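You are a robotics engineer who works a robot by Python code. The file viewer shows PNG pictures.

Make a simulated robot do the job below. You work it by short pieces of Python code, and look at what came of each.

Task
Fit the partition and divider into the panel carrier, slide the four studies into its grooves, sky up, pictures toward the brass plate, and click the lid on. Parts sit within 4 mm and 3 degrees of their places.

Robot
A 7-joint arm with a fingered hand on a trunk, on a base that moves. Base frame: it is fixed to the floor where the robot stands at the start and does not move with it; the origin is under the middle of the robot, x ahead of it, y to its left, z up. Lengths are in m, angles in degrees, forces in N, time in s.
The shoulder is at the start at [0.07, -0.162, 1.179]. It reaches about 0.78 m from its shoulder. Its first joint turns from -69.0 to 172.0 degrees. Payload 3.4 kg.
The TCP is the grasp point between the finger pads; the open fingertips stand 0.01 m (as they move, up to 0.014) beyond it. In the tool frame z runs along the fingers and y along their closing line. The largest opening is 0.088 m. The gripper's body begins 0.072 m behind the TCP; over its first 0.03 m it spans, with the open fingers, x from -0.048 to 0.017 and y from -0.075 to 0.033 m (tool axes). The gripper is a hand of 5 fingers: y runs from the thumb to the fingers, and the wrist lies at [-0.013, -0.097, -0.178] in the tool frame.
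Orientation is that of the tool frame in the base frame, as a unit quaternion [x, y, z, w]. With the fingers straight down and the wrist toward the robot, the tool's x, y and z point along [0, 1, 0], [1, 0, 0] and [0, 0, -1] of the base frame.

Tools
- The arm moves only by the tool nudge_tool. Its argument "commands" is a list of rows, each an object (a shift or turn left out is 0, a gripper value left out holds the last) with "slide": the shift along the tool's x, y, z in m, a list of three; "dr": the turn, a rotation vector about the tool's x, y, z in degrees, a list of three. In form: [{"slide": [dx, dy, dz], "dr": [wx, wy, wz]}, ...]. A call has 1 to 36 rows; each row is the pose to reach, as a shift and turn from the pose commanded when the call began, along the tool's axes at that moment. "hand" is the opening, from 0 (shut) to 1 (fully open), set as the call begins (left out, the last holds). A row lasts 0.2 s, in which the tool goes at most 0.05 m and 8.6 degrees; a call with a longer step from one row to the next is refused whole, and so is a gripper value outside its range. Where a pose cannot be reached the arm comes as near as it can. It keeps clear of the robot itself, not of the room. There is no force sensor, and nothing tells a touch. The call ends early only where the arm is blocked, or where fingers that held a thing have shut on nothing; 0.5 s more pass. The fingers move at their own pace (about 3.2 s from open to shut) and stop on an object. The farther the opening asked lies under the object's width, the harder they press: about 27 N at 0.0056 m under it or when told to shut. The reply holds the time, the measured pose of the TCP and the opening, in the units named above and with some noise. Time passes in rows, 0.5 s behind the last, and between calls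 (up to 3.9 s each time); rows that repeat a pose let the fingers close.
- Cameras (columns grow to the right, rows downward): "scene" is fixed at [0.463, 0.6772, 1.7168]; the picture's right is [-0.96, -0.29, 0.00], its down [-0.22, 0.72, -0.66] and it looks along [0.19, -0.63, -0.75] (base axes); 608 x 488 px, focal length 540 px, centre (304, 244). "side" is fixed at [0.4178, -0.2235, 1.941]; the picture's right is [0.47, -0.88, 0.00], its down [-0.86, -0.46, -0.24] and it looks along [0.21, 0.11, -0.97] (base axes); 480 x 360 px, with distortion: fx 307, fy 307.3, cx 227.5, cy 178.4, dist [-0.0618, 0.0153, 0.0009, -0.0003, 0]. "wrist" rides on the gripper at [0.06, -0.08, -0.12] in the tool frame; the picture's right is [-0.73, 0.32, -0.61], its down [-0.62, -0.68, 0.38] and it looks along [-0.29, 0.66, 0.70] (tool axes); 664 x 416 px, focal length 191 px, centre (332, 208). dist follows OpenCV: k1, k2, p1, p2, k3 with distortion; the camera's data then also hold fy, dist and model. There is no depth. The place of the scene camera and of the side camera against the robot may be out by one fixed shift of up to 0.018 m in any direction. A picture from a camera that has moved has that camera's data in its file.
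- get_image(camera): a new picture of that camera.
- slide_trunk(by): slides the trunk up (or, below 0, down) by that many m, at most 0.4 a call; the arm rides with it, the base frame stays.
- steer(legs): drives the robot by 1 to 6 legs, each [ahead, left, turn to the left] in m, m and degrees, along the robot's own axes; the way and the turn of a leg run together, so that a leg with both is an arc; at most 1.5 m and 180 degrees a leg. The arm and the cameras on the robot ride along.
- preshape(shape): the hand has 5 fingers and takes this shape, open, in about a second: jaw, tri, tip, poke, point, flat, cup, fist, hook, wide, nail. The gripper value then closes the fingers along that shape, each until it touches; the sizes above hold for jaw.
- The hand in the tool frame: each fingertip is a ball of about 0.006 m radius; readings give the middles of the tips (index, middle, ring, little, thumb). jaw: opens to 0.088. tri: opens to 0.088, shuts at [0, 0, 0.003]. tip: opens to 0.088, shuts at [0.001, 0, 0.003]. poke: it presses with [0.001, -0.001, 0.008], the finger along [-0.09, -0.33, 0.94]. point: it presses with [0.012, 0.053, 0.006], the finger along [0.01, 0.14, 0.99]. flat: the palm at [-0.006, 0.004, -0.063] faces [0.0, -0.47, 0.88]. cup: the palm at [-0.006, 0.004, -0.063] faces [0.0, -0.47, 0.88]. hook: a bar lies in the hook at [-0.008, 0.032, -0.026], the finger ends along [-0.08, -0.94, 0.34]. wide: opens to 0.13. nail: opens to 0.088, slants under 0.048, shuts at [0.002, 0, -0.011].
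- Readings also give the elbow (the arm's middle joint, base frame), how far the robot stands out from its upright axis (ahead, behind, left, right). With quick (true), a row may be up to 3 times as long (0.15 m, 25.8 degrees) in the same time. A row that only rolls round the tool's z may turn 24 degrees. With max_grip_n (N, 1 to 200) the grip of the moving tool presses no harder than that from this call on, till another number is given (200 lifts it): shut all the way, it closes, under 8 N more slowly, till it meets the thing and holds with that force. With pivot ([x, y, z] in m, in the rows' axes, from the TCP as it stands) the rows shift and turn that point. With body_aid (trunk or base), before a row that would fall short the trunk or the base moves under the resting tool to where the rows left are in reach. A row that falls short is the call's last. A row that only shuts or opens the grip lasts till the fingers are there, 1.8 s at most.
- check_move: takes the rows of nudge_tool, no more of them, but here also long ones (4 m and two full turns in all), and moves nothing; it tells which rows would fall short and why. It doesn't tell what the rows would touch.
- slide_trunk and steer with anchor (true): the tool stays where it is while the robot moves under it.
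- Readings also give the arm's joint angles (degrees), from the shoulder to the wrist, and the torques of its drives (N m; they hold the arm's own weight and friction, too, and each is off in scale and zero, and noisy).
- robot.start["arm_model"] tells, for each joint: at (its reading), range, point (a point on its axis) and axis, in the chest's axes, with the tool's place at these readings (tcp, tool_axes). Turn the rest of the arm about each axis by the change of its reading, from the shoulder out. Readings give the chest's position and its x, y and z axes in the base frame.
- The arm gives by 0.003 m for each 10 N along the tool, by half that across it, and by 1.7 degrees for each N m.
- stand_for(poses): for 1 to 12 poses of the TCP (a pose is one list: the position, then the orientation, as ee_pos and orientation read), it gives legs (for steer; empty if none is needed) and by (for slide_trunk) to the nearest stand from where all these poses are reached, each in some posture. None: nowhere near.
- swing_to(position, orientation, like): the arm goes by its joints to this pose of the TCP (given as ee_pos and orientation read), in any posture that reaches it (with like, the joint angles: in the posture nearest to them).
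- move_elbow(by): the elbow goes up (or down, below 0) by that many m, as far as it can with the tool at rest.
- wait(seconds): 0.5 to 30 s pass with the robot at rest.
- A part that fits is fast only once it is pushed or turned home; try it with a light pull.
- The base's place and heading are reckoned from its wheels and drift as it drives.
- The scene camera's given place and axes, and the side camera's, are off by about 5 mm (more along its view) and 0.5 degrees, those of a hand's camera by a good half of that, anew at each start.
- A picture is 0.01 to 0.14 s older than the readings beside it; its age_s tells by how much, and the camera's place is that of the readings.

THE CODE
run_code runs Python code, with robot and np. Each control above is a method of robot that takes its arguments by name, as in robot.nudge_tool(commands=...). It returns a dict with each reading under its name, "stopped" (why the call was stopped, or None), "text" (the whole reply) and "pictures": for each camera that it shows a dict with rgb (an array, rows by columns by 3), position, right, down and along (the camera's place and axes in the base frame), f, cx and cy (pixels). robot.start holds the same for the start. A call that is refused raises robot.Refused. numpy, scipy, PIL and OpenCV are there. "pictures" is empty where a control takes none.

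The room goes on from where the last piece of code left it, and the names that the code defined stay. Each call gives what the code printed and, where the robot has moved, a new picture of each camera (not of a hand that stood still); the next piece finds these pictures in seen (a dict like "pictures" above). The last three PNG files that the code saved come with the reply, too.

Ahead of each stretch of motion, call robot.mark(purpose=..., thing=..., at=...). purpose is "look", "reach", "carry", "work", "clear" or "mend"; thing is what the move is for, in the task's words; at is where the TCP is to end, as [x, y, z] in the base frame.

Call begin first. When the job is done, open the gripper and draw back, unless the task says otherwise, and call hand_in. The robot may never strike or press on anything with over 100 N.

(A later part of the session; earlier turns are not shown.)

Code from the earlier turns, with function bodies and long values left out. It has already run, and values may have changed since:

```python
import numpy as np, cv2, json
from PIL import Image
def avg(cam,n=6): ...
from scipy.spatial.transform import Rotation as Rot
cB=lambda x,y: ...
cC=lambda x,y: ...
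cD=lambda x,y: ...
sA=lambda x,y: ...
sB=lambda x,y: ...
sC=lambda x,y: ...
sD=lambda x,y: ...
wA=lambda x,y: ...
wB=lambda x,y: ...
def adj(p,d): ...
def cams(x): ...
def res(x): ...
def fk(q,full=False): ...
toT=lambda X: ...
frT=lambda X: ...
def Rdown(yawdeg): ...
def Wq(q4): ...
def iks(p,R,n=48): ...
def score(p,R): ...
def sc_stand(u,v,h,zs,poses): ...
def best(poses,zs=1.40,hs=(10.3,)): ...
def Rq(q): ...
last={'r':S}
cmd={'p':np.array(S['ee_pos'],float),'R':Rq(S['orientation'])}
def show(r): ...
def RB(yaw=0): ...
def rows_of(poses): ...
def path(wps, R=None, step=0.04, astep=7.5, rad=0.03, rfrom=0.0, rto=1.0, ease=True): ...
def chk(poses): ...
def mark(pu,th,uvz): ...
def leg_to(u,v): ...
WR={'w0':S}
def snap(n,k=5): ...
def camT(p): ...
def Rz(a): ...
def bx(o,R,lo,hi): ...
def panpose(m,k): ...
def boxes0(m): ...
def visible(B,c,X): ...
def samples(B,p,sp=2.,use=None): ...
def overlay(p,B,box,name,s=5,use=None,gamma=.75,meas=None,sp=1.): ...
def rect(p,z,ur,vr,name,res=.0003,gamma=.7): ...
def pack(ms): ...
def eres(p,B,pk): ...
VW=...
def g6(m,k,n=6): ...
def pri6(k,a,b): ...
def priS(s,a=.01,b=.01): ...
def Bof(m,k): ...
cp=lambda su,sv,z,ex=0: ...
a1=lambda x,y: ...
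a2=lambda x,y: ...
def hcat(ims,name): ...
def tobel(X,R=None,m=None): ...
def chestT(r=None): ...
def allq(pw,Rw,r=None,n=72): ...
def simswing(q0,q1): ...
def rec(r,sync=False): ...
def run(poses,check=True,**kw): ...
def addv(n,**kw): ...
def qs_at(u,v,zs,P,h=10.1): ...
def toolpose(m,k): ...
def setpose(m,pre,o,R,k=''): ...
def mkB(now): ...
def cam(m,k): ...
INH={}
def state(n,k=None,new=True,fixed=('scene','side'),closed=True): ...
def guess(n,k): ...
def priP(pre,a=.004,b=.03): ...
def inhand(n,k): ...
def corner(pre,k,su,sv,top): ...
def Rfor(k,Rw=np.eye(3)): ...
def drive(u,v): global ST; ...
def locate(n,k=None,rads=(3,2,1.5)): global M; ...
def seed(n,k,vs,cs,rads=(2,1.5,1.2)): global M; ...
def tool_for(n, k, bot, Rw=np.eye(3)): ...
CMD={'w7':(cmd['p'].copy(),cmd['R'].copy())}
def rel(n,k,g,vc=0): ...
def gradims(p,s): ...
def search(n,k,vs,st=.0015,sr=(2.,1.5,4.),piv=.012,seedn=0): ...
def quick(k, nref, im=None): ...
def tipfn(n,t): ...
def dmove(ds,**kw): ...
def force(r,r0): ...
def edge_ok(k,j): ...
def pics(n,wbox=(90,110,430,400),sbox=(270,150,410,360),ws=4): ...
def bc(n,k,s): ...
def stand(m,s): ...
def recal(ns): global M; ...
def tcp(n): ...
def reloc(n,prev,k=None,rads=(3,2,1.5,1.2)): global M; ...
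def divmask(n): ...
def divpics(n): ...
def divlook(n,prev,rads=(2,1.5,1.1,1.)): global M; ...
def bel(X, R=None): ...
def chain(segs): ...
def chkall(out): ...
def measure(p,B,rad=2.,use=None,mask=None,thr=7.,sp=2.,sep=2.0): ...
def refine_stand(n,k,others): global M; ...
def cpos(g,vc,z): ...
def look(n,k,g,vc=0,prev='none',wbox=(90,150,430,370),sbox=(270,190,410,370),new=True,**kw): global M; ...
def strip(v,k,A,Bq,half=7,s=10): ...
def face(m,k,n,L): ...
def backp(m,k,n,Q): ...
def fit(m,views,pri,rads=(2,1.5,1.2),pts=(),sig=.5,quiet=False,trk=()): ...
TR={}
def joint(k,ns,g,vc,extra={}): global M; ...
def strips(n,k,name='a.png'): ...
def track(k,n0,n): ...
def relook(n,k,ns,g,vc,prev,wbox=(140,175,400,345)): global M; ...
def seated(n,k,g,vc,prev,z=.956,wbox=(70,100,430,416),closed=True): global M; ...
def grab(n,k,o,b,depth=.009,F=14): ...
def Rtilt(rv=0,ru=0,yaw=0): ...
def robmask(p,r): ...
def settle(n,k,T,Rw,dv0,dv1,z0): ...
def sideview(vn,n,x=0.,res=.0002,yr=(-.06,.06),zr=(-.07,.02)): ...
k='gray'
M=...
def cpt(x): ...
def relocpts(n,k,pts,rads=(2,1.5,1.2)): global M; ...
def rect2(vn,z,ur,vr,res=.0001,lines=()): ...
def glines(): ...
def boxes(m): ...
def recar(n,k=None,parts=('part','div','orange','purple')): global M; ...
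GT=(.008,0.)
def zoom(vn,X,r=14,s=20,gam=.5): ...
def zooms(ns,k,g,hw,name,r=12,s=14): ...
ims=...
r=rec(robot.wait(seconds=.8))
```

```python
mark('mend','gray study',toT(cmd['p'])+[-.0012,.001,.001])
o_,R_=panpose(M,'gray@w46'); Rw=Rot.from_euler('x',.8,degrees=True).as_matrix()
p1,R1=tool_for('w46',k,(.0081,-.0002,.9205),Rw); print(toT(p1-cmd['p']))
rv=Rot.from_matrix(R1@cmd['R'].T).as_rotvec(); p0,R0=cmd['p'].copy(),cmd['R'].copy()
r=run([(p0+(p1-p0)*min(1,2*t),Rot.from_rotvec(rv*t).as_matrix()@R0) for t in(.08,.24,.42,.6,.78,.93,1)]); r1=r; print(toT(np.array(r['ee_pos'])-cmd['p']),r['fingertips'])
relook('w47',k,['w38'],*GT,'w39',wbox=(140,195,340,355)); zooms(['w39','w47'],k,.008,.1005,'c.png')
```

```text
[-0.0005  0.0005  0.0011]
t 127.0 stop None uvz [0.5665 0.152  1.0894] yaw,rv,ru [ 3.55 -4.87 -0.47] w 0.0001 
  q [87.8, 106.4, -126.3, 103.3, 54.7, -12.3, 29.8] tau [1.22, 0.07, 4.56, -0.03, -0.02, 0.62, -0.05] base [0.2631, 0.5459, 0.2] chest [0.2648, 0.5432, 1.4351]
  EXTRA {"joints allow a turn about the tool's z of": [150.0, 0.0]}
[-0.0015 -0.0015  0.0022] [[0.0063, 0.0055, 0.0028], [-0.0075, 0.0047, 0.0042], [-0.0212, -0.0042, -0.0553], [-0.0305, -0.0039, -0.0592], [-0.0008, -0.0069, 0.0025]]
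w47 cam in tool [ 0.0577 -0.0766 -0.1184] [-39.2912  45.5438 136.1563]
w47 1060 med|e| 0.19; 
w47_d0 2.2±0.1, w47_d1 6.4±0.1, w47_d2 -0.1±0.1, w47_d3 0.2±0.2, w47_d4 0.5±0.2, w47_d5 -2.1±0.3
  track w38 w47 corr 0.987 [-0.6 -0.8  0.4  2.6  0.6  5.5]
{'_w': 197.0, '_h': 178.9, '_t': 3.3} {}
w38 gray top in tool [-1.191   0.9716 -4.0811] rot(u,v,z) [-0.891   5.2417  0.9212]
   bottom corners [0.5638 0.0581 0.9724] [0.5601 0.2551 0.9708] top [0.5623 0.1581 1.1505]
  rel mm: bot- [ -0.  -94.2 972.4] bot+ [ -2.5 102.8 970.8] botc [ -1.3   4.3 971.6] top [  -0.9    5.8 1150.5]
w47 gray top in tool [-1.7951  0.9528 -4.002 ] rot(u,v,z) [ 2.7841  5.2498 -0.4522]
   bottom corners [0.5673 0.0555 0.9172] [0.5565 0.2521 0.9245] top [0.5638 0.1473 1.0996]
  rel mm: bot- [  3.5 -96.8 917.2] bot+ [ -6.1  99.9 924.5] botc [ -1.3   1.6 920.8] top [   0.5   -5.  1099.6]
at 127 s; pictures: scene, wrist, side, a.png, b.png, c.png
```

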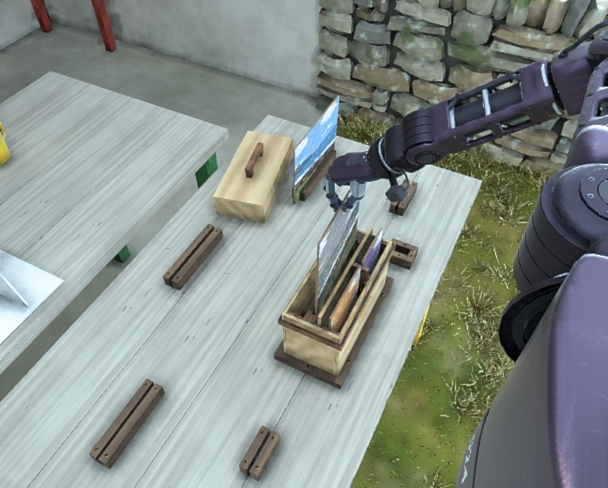

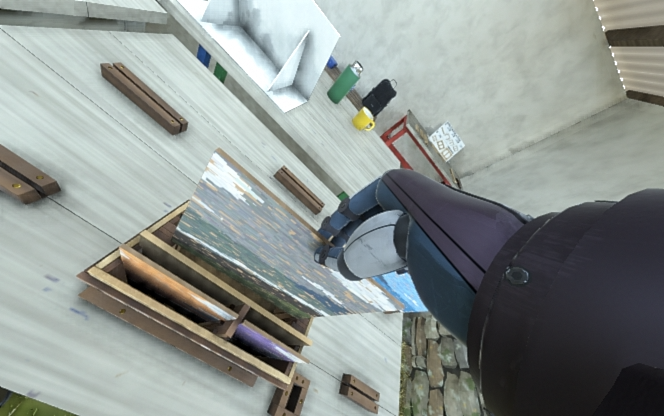

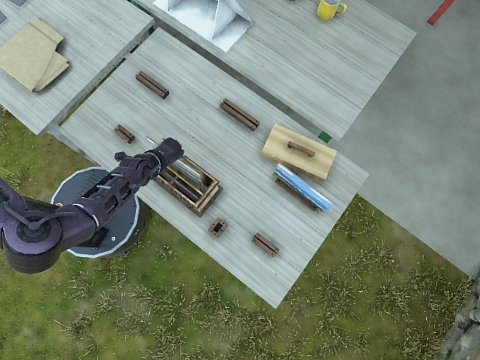

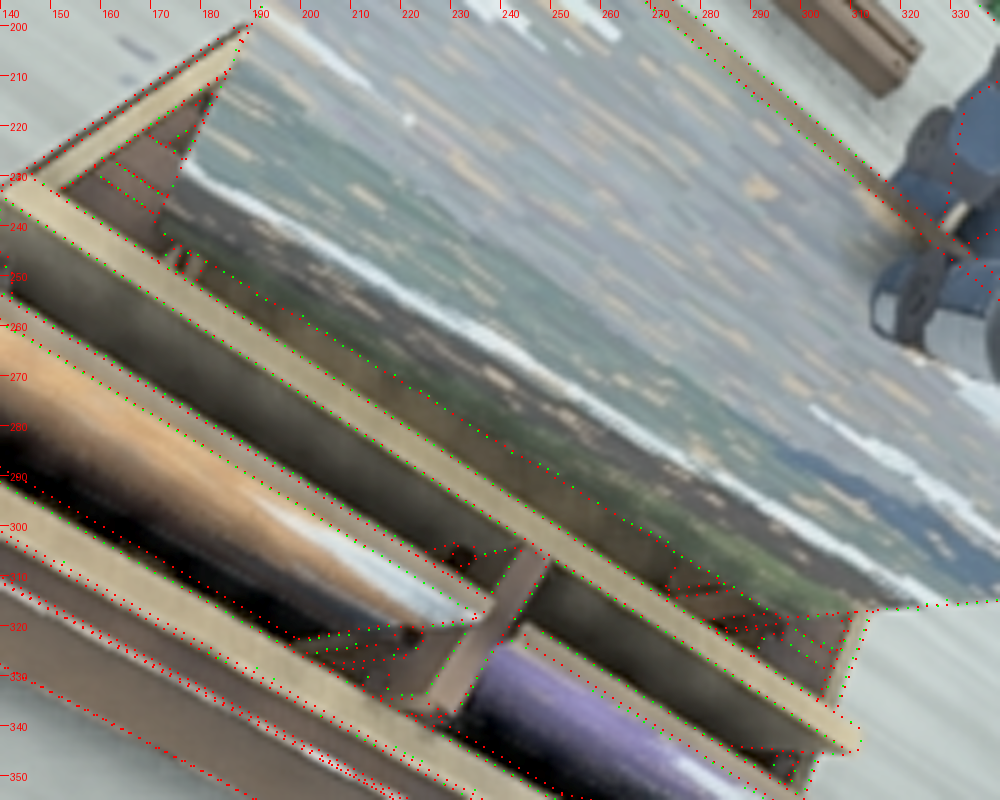

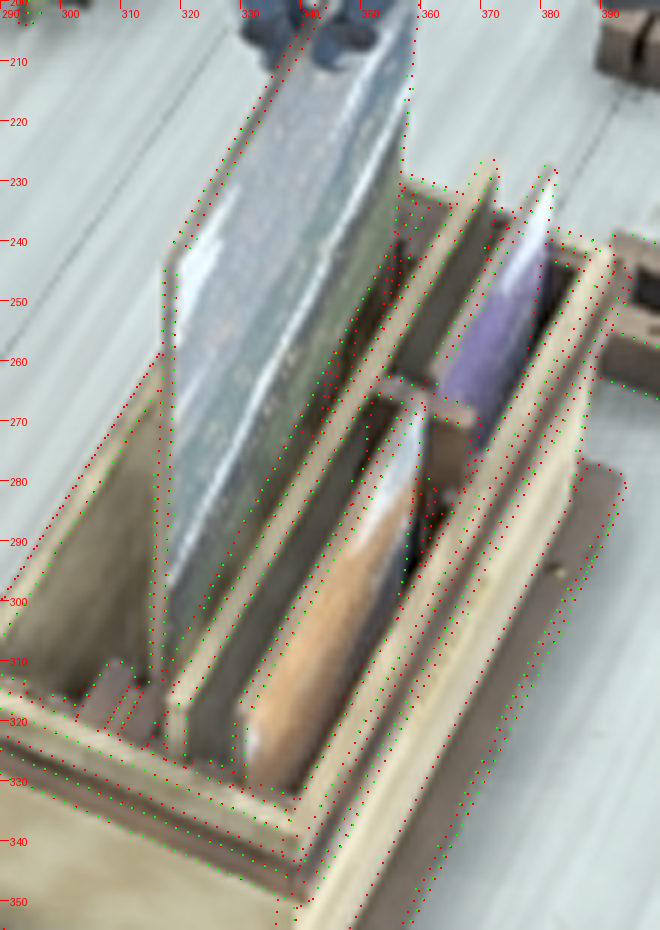

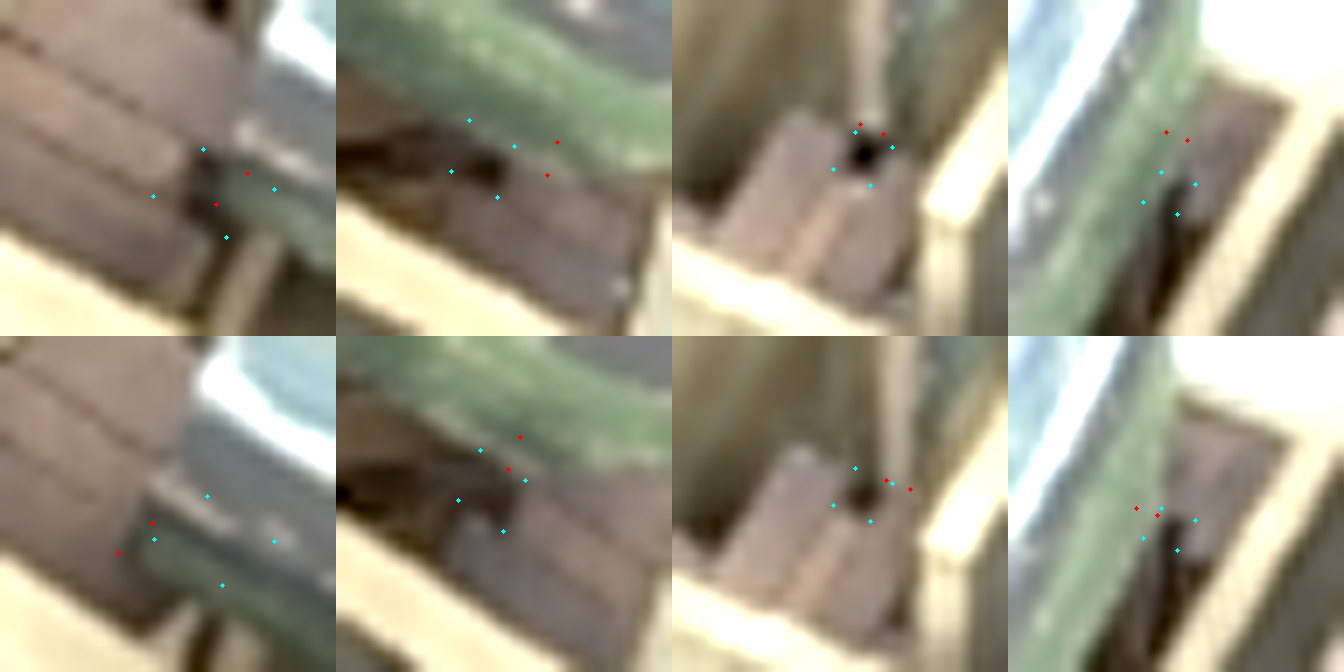

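```python
mark('mend','gray study',toT(cmd['p'])+[.001,-.0016,.001])
r=dmove([(.001*t,-.0016*t,.001*t,-2.7*t) for t in(.07,.2,.35,.5,.65,.8,.93,1)],max_grip_n=10); r1=r; print(toT(np.array(r['ee_pos'])-cmd['p']),r['fingertips'])
relook('w48',k,['w38'],*GT,'w39',wbox=(140,195,340,355)); zooms(['w39','w48'],k,.008,.1005,'c.png')
```

```text
t 128.9 stop None uvz [0.5699 0.1511 1.0885] yaw,rv,ru [ 1.17 -4.65 -0.84] w 0.0001 
  q [92.2, 107.3, -128.7, 104.1, 50.7, -15.6, 34.3] tau [1.04, -1.24, 4.7, 0.26, -0.01, 0.54, -0.02] base [0.2631, 0.5459, 0.2] chest [0.2646, 0.5433, 1.4351]
  EXTRA {"joints allow a turn about the tool's z of": [150.0, 0.0]}
[ 0.0008 -0.0008  0.0003] [[0.0066, 0.0037, 0.0037], [-0.006, 0.0055, 0.0036], [-0.0212, -0.0042, -0.0553], [-0.0305, -0.0039, -0.0592], [-0.0008, -0.0069, 0.0025]]
w48 cam in tool [ 0.0581 -0.0782 -0.1207] [-39.296   45.7185 136.2771]
w48 1134 med|e| 0.20; 
w48_d0 2.1±0.1, w48_d1 5.8±0.1, w48_d2 -0.4±0.1, w48_d3 0.5±0.2, w48_d4 2.4±0.2, w48_d5 0.5±0.3
  track w38 w48 corr 0.978 [-0.9  0.2  0.2 -0.3 -1.8  9.6]
{'_w': 197.0, '_h': 179.1, '_t': 3.3} {}
w38 gray top in tool [-1.2586  0.849  -4.3083] rot(u,v,z) [-0.8119  5.1766  0.9485]
   bottom corners [0.5639 0.0583 0.9723] [0.5601 0.2553 0.9709] top [0.5622 0.1581 1.1507]
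  rel mm: bot- [  0.1 -94.  972.3] bot+ [ -2.5 103.  970.9] botc [ -1.2   4.5 971.6] top [  -1.     5.8 1150.7]
w48 gray top in tool [-1.576   0.3979 -3.8456] rot(u,v,z) [2.7709 4.4851 5.2011]
   bottom corners [0.5755 0.0545 0.9181] [0.5532 0.2501 0.9244] top [0.5646 0.1466 1.1003]
  rel mm: bot- [ 11.7 -97.8 918.1] bot+ [ -9.4  97.9 924.4] botc [  1.1   0.  921.2] top [   1.3   -5.7 1100.3]
at 129 s; pictures: scene, wrist, side, a.png, b.png, c.png
```

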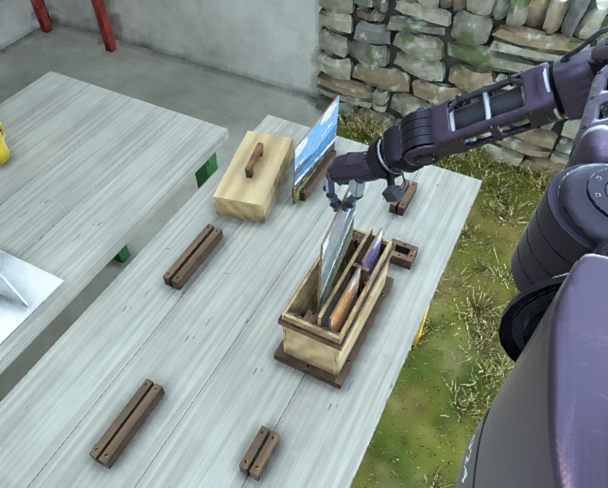

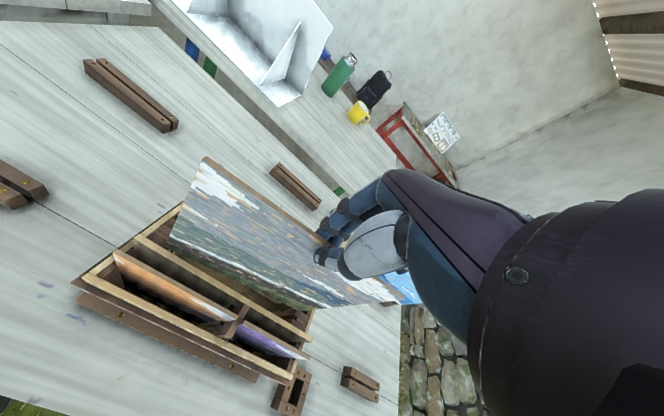

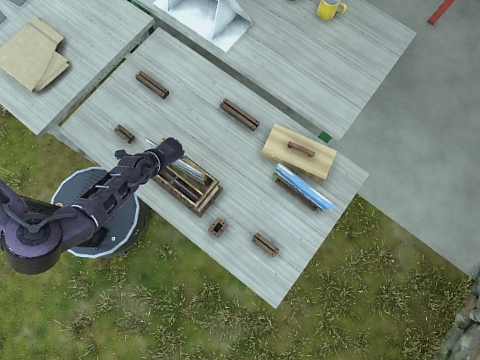

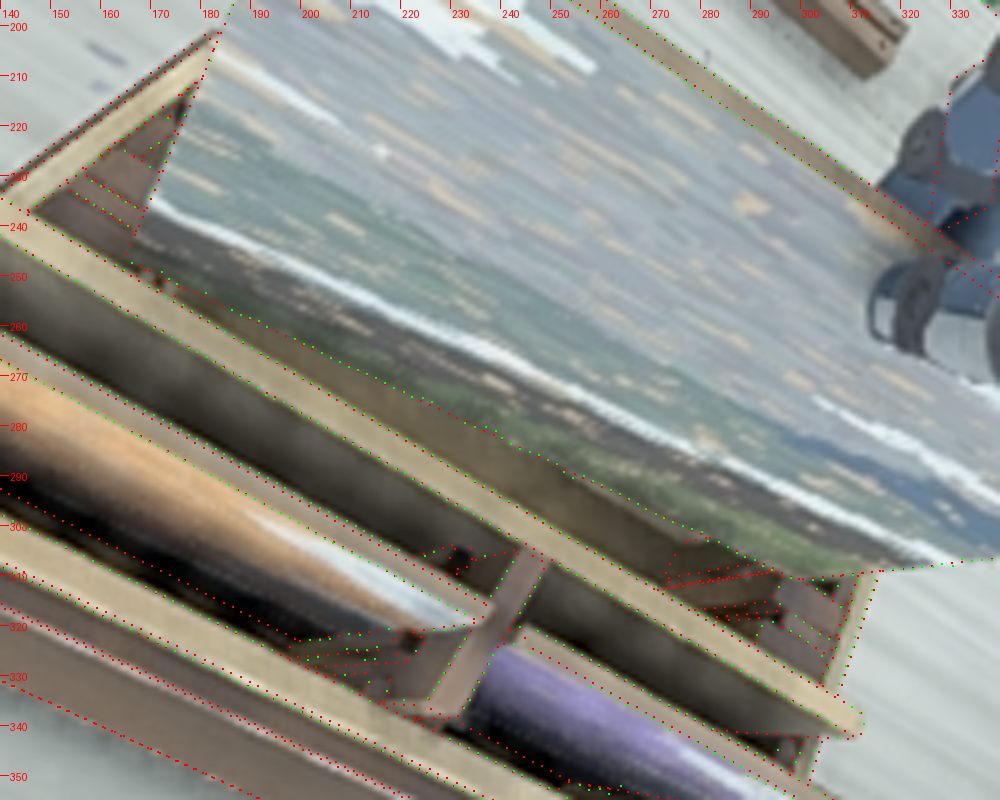

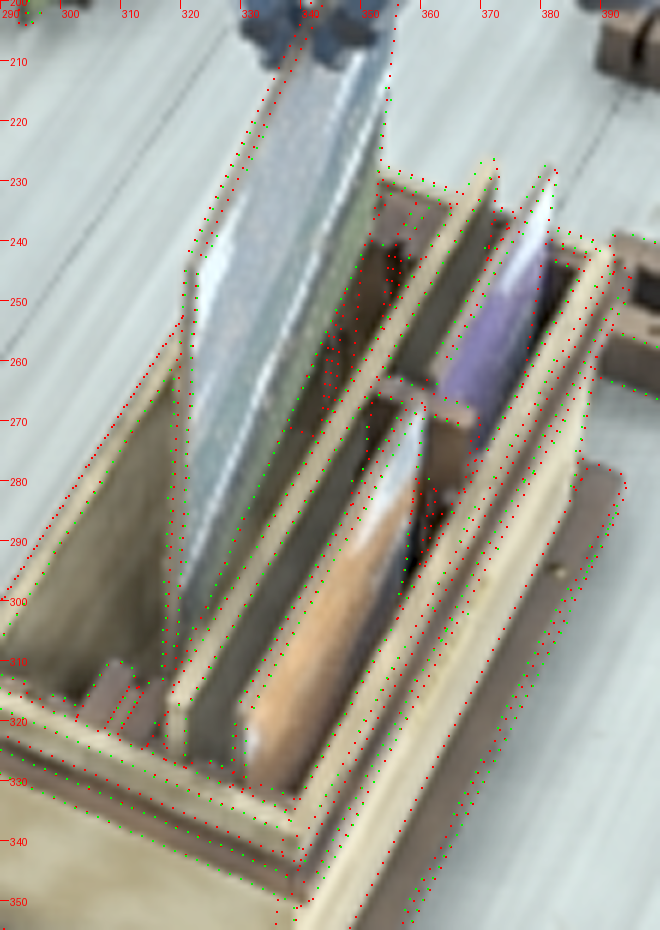

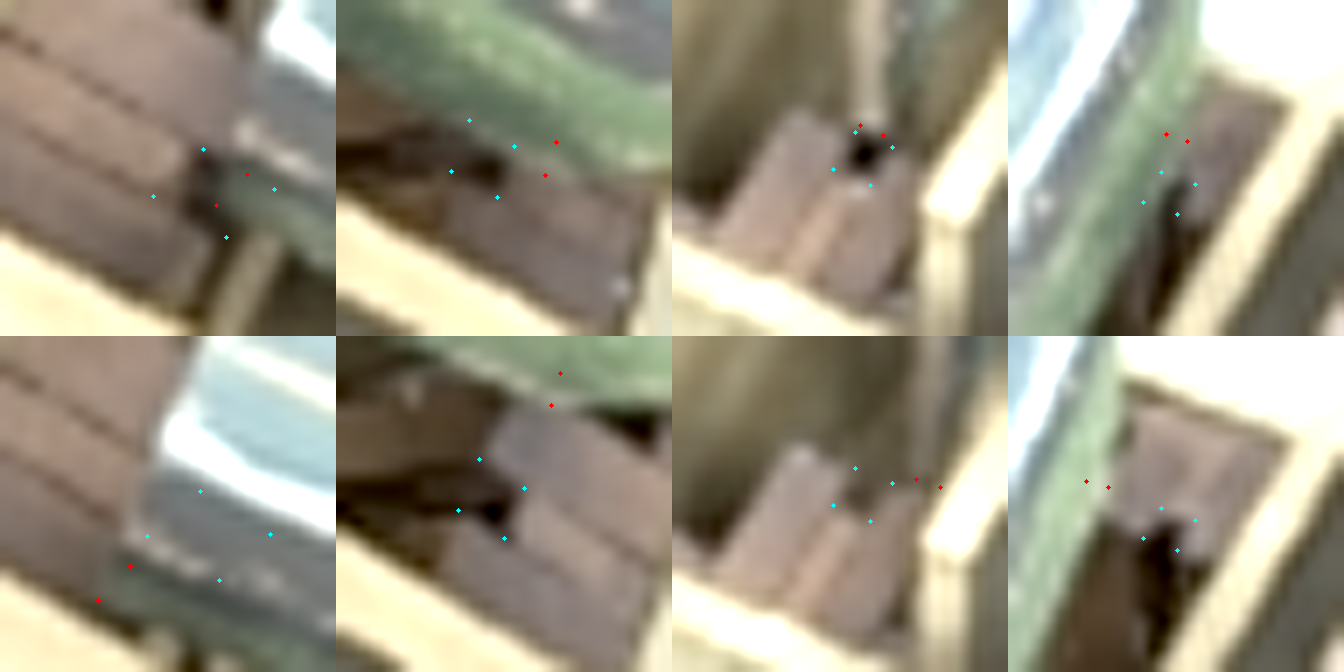

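```python
mark('mend','gray study',toT(cmd['p'])+[-.001,0,0])
p1,R1=tool_for('w48',k,(.0081,0.,.9212),Rot.from_euler('x',1.8,degrees=True).as_matrix()); print(toT(p1-cmd['p']))
rv=Rot.from_matrix(R1@cmd['R'].T).as_rotvec(); p0,R0=cmd['p'].copy(),cmd['R'].copy()
r=run([(p0+(p1-p0)*t,Rot.from_rotvec(rv*t).as_matrix()@R0) for t in(.08,.24,.42,.6,.78,.93,1)]); r1=r; print(toT(np.array(r['ee_pos'])-cmd['p']),r['fingertips'])
relook('w49',k,['w38'],*GT,'w39',wbox=(140,195,340,355)); zooms(['w39','w49'],k,.008,.1005,'c.png')
```

```text
[-0.001   0.0001 -0.    ]
t 130.6 stop None uvz [0.568  0.1515 1.088 ] yaw,rv,ru [-4.79 -4.36 -1.17] w 0.0001 
  q [101.5, 110.1, -134.3, 106.9, 41.7, -23.2, 43.9] tau [0.7, -2.36, 5.11, 1.19, -0.1, 0.54, 0.03] base [0.2631, 0.5459, 0.2] chest [0.2648, 0.5433, 1.4351]
  EXTRA {"joints allow a turn about the tool's z of": [140.0, -10.0]}
[-0.0001 -0.0005 -0.0001] [[0.0078, 0.0055, 0.0029], [-0.007, 0.0043, 0.0029], [-0.0212, -0.0042, -0.0553], [-0.0305, -0.0039, -0.0592], [-0.0001, -0.007, 0.0019]]
w49 cam in tool [ 0.06   -0.0794 -0.12  ] [-39.4137  45.5381 136.1327]
w49 1299 med|e| 0.19; 
w49_d0 3.8±0.1, w49_d1 4.8±0.1, w49_d2 0.1±0.1, w49_d3 -0.1±0.2, w49_d4 0.7±0.3, w49_d5 -1.1±0.3
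  track w38 w49 corr 0.984 [ -0.3   0.4   0.8  -1.9  -2.6 -12.5]
{'_w': 197.2, '_h': 178.6, '_t': 3.3} {}
w38 gray top in tool [-1.3292  1.0207 -4.0598] rot(u,v,z) [-0.8511  5.2222  0.9576]
   bottom corners [0.564  0.058  0.9726] [0.5601 0.2552 0.9711] top [0.5623 0.158  1.1505]
  rel mm: bot- [  0.1 -94.3 972.6] bot+ [ -2.5 102.9 971.1] botc [ -1.2   4.3 971.9] top [  -0.9    5.7 1150.5]
w49 gray top in tool [-1.0177  0.3459 -3.9607] rot(u,v,z) [ 1.3302  3.1416 -1.9431]
   bottom corners [0.5558 0.0515 0.92  ] [0.5787 0.2474 0.9221] top [0.5631 0.1481 1.0996]
  rel mm: bot- [  -8.  -100.7  920. ] bot+ [ 16.   95.  922.1] botc [  4.   -2.8 921.1] top [  -0.1   -4.2 1099.6]
at 131 s; pictures: scene, wrist, side, a.png, b.png, c.png
```

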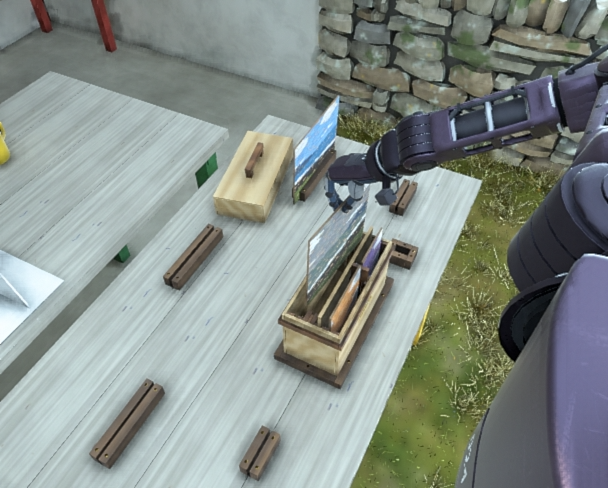

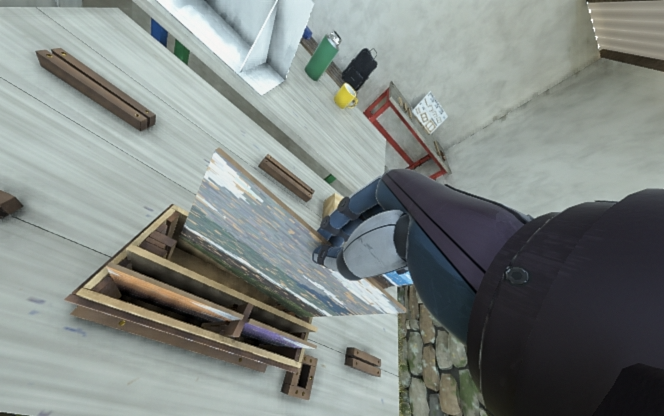

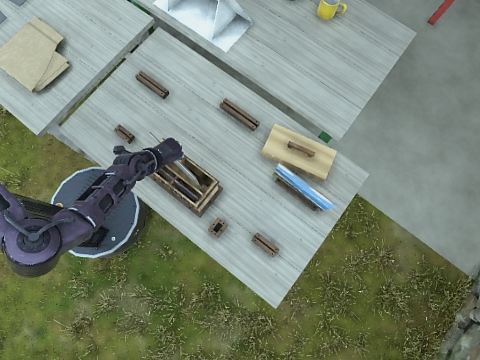

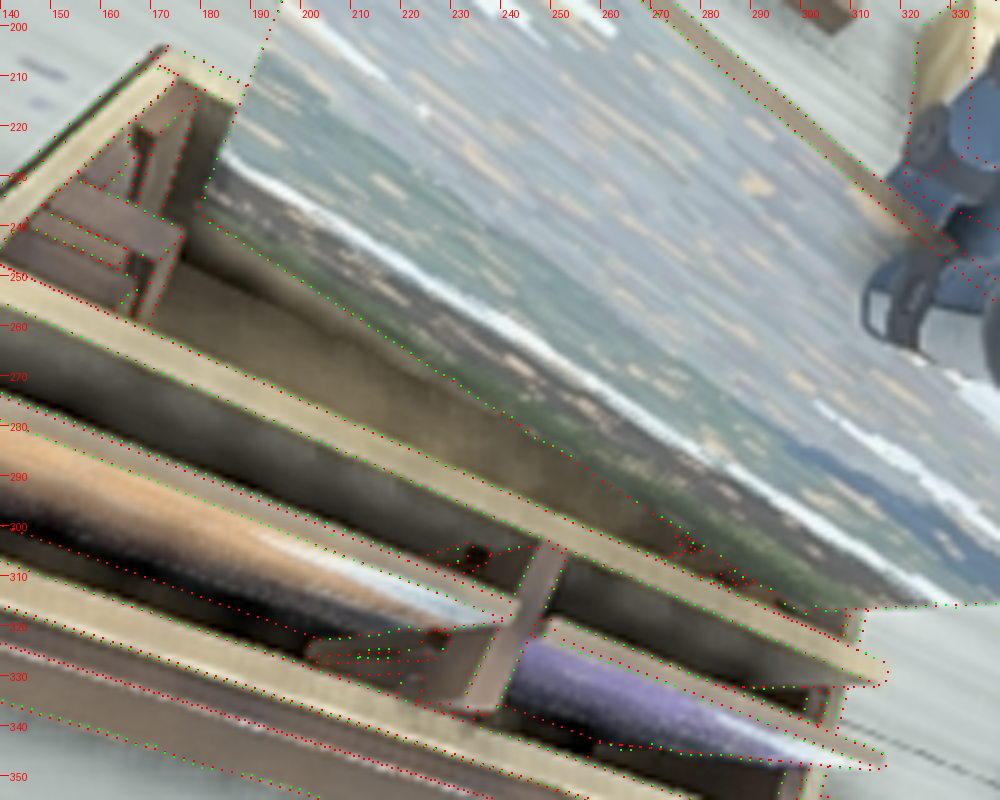

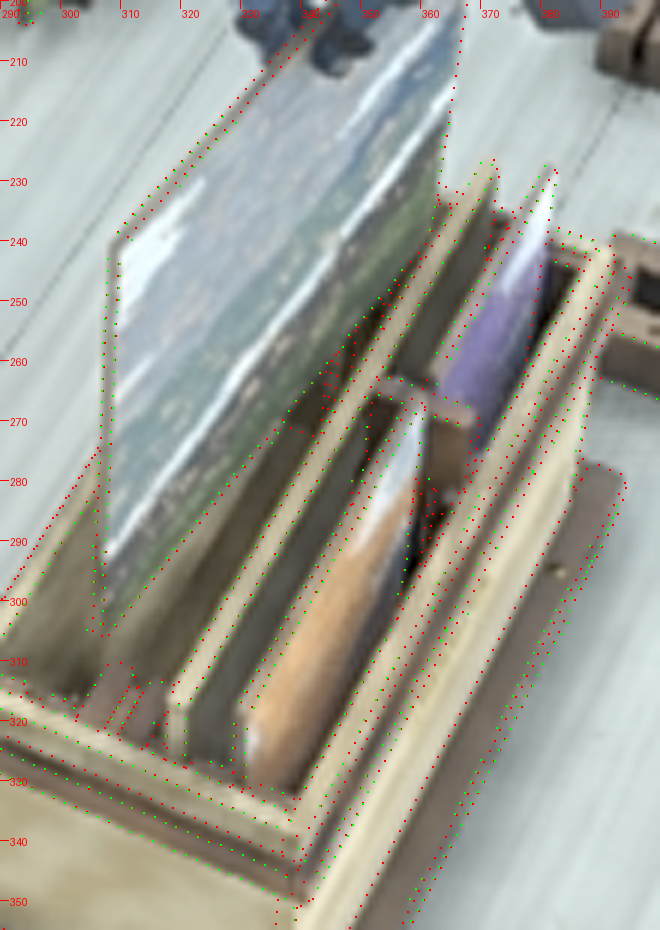

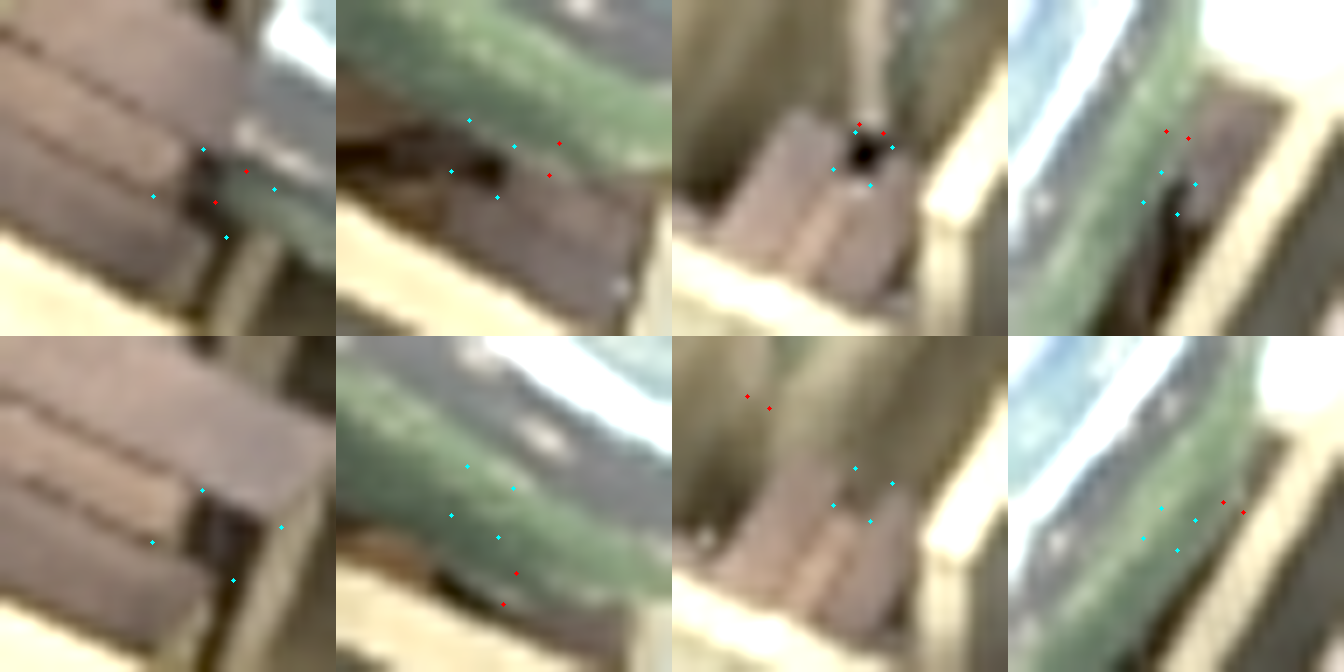

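```python
mark('mend','gray study',toT(cmd['p'])+[0,.002,0])
r=dmove([(0,.002*t,0,4.1*t) for t in(.08,.26,.5,.74,.92,1)]); r1=r
CNT=[0]
def quick(k,ref,T,prev):
    global M
    CNT[0]+=1; n=f'q{CNT[0]}'; CMD[n]=(cmd['p'].copy(),cmd['R'].copy())
    import io,contextlib
    with contextlib.redirect_stdout(io.StringIO()):
        state(n,k,fixed=('scene',)); guess(n,k); reloc(n,prev,k,(2,1.5)); guess(n,k)
        TR[n]=track(k,ref,n); M=fit(M,[],priP(k+'@'+n),rads=(0,),quiet=True,trk=[TR[n]]); inhand(n,k)
    ft=np.array(last['r']['fingertips'])*1e3
    print(n,last['r']['t'],Rot.from_matrix(Rdown(0)@INH[k][1]).as_rotvec(degrees=True).round(1),ft[0],ft[1],ft[4]); rel(n,k,*T); return n
quick(k,'w38',GT,'w39')
for i in range(2):
    last['r']=robot.wait(seconds=.7); quick(k,'w38',GT,'w39')
```

```text
t 132.1 stop None uvz [0.5674 0.153  1.0883] yaw,rv,ru [-1.12 -4.8  -1.08] w 0.0001 
  q [97.1, 108.8, -131.9, 105.7, 45.2, -18.9, 39.3] tau [1.75, -1.2, 4.26, 0.96, -0.2, 0.54, 0.08] base [0.2631, 0.5459, 0.2] chest [0.2647, 0.5433, 1.4351]
  EXTRA {"joints allow a turn about the tool's z of": [30.0, 0.0]}
q1 132.1 [ 0.4  4.  -3.5] [6.5 4.9 3.8] [-8.1  3.1  3.4] [-0.1 -7.   1.9]
  rel mm: bot- [  -5.9 -102.4  921.5] bot+ [ 11.1  94.1 920.8] botc [  2.6  -4.1 921.2] top [   0.7   -3.3 1099.8]
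q2 132.8 [ 0.4  4.1 -3.5] [6.5 4.9 3.8] [-8.1  3.1  3.4] [-0.1 -7.   1.9]
  rel mm: bot- [  -5.9 -102.8  921.5] bot+ [ 10.8  93.8 920.3] botc [  2.5  -4.5 920.9] top [   0.7   -3.3 1099.5]
q3 133.5 [ 0.3  4.3 -3.5] [6.5 4.9 3.8] [-8.1  3.1  3.4] [-0.1 -7.   1.9]
  rel mm: bot- [  -6.8 -103.   921.7] bot+ [ 10.   93.6 920.2] botc [  1.6  -4.7 920.9] top [   0.7   -3.3 1099.6]
at 134 s; pictures: scene, wrist, side
```

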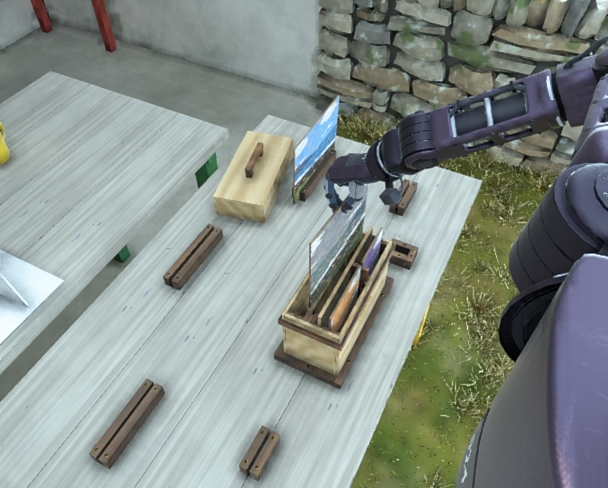

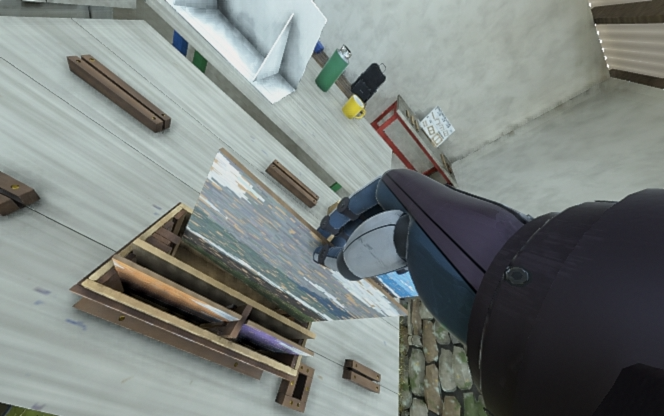

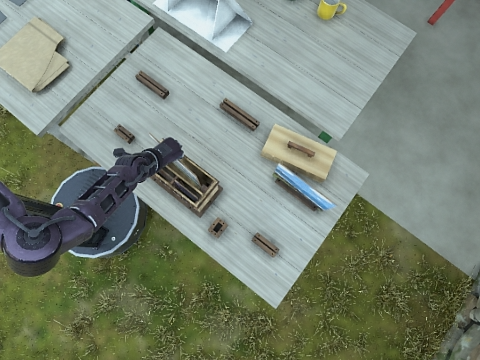

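```python
mark('mend','gray study',toT(cmd['p'])+[-.0012,.0047,0])
r=dmove([(-.0012*t,.0047*t,0,4.7*t) for t in(.05,.17,.33,.5,.67,.83,.95,1)]); r1=r
relook('w50',k,['w38'],*GT,'w39',wbox=(140,195,340,355)); zooms(['w39','w50'],k,.008,.1005,'c.png'); print(r['fingertips'])
```

```text
t 135.4 stop None uvz [0.5678 0.1569 1.0895] yaw,rv,ru [ 3.46 -4.46 -0.44] w 0.0001 
  q [88.3, 106.8, -126.4, 104.7, 52.6, -13.6, 31.7] tau [0.82, -0.21, 4.56, 0.16, 0.03, 0.6, 0.0] base [0.2631, 0.5459, 0.2] chest [0.2648, 0.5432, 1.4351]
  EXTRA {"joints allow a turn about the tool's z of": [150.0, 0.0]}
w50 cam in tool [ 0.0592 -0.08   -0.1191] [-39.3139  45.7107 135.9781]
w50 1065 med|e| 0.18; 
w50_d0 2.9±0.1, w50_d1 5.2±0.1, w50_d2 0.2±0.1, w50_d3 0.6±0.2, w50_d4 1.3±0.2, w50_d5 -1.3±0.3
  track w38 w50 corr 0.981 [-0.5  0.4  0.6  4.3 -1.3  9.9]
{'_w': 197.0, '_h': 179.0, '_t': 3.3} {}
w38 gray top in tool [-1.1282  0.9897 -4.0897] rot(u,v,z) [-0.8799  5.2519  0.8849]
   bottom corners [0.5637 0.0582 0.9723] [0.5601 0.2552 0.9707] top [0.5623 0.1582 1.1505]
  rel mm: bot- [ -0.1 -94.1 972.3] bot+ [ -2.5 102.9 970.7] botc [ -1.3   4.4 971.5] top [  -0.9    5.9 1150.5]
w50 gray top in tool [-1.1996  0.8352 -3.7808] rot(u,v,z) [2.8611 3.734  2.0916]
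   bottom corners [0.574  0.062  0.9178] [0.5541 0.2578 0.9251] top [0.5624 0.1531 1.1003]
  rel mm: bot- [ 10.2 -90.4 917.8] bot+ [ -8.5 105.6 925.1] botc [  0.8   7.6 921.5] top [  -0.8    0.8 1100.3]
[[0.0077, 0.0051, 0.0034], [-0.0072, 0.0052, 0.0039], [-0.0212, -0.0042, -0.0553], [-0.0305, -0.0039, -0.0592], [-0.0001, -0.007, 0.0019]]
at 135 s; pictures: scene, wrist, side, a.png, b.png, c.png
```

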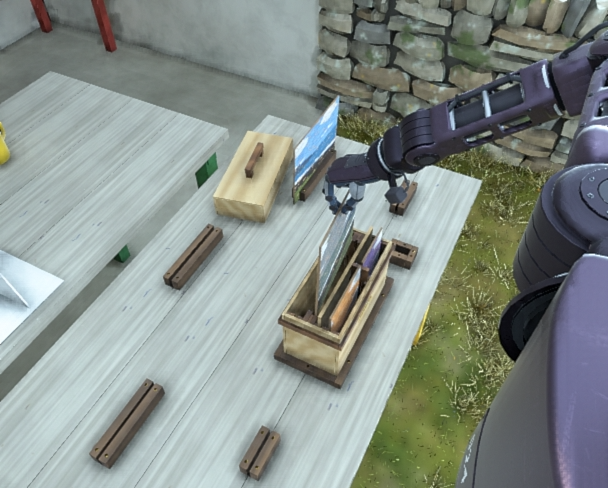

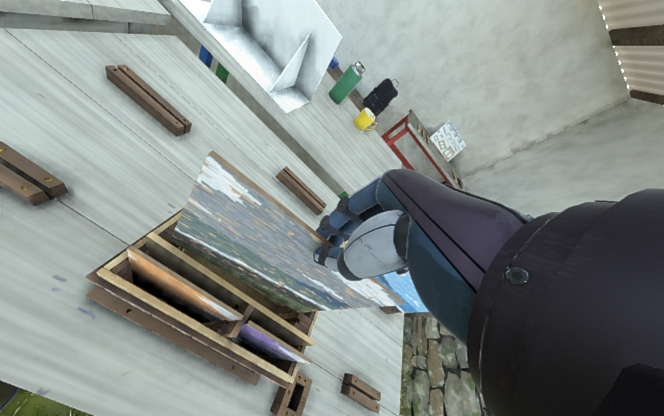

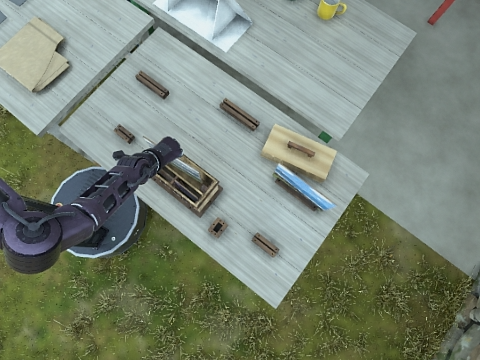

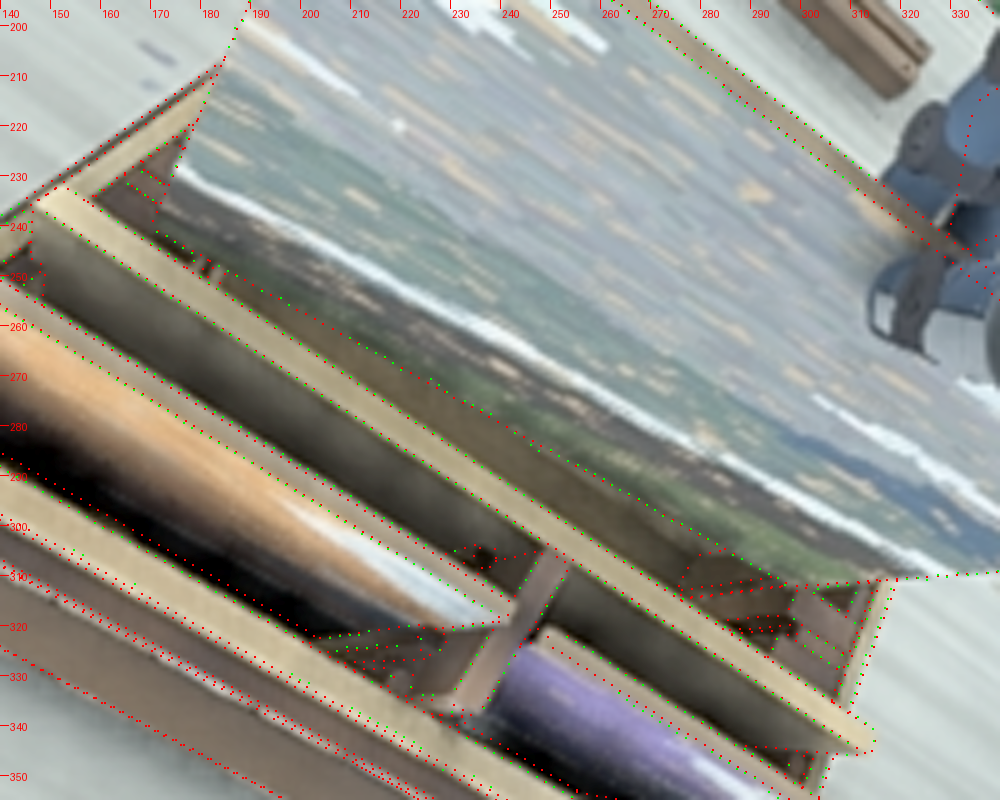

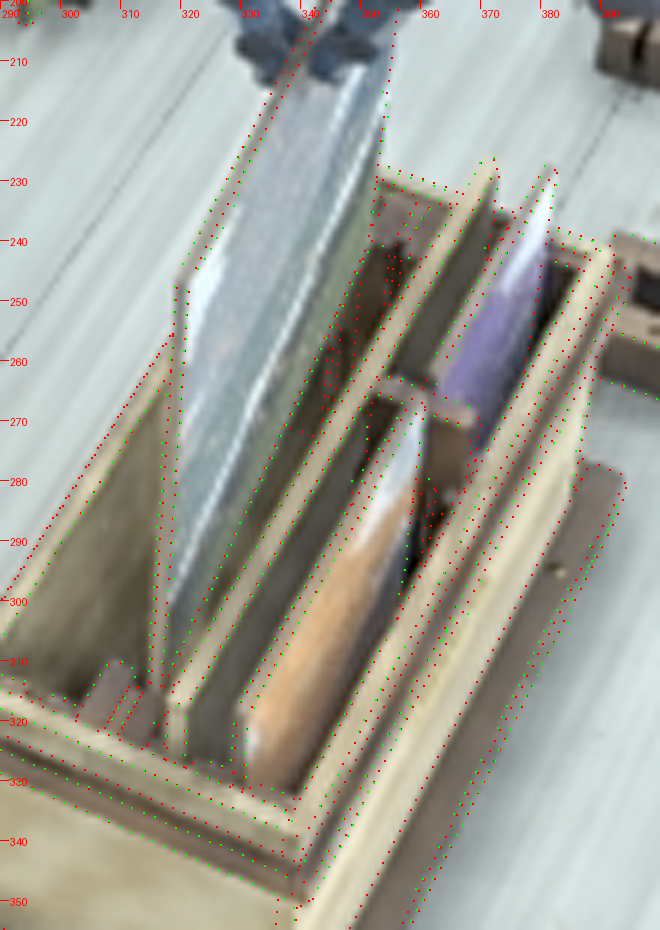

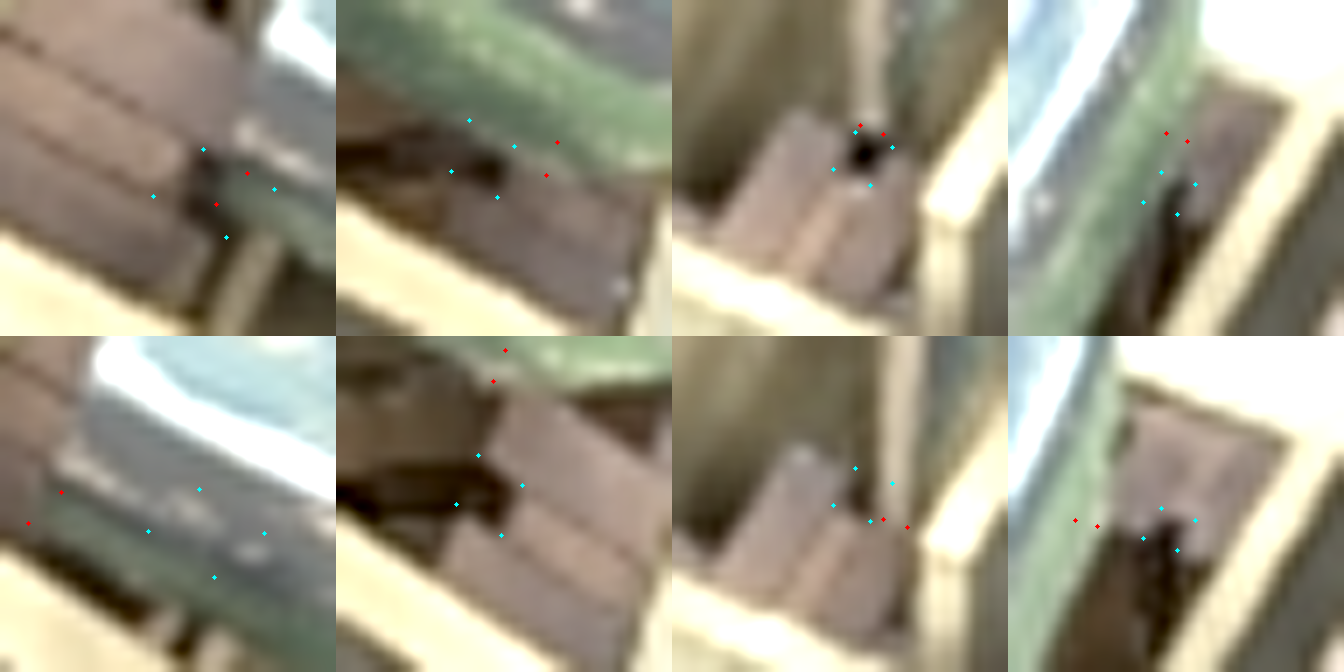

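```python
mark('mend','gray study',toT(cmd['p'])+[-.0094,-.008,0])
r=dmove([(-.0094*t,-.008*t,0) for t in(.1,.35,.65,.9,1)]); r1=r
relook('w51',k,['w38'],*GT,'w39',wbox=(140,195,340,355)); zooms(['w39','w51'],k,.008,.1005,'c.png'); print(r['fingertips'])
```

```text
t 136.8 stop None uvz [0.5573 0.1497 1.0892] yaw,rv,ru [ 3.46 -4.46 -0.44] w 0.0001 
  q [84.4, 107.7, -124.1, 104.2, 55.3, -11.4, 29.1] tau [1.57, 0.82, 4.6, 0.61, -0.09, 0.51, 0.06] base [0.2631, 0.5459, 0.2] chest [0.2647, 0.5432, 1.4351]
  EXTRA {"joints allow a turn about the tool's z of": [40.0, 0.0]}
w51 cam in tool [ 0.0581 -0.0792 -0.1198] [-39.3577  45.6935 136.0384]
w51 982 med|e| 0.15; 
w51_d0 3.3±0.1, w51_d1 5.5±0.1, w51_d2 -0.4±0.1, w51_d3 1.1±0.2, w51_d4 2.5±0.2, w51_d5 -0.6±0.3
  track w38 w51 corr 0.980 [-1.   0.   1.2 -1.3  0.4 -2.8]
{'_w': 196.9, '_h': 179.1, '_t': 3.3} {}
w38 gray top in tool [-1.1345  0.9156 -4.182 ] rot(u,v,z) [-0.8856  5.2001  0.9116]
   bottom corners [0.5638 0.0583 0.9723] [0.5601 0.2551 0.9707] top [0.5622 0.1582 1.1506]
  rel mm: bot- [  0.  -94.  972.3] bot+ [ -2.5 102.8 970.7] botc [ -1.2   4.4 971.5] top [  -1.     5.9 1150.6]
w51 gray top in tool [-1.0214  0.6723 -4.1294] rot(u,v,z) [1.9745 4.2878 0.5925]
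   bottom corners [0.5601 0.0513 0.9191] [0.5455 0.2475 0.9236] top [0.5529 0.1452 1.1004]
  rel mm: bot- [  -3.7 -101.   919.1] bot+ [-17.1  95.4 923.6] botc [-10.4  -2.8 921.4] top [ -10.4   -7.  1100.4]
[[0.0072, 0.0045, 0.0026], [-0.0072, 0.0052, 0.0039], [-0.0212, -0.0042, -0.0553], [-0.0305, -0.0039, -0.0592], [-0.0001, -0.007, 0.0019]]
at 137 s; pictures: scene, wrist, side, a.png, b.png, c.png
```

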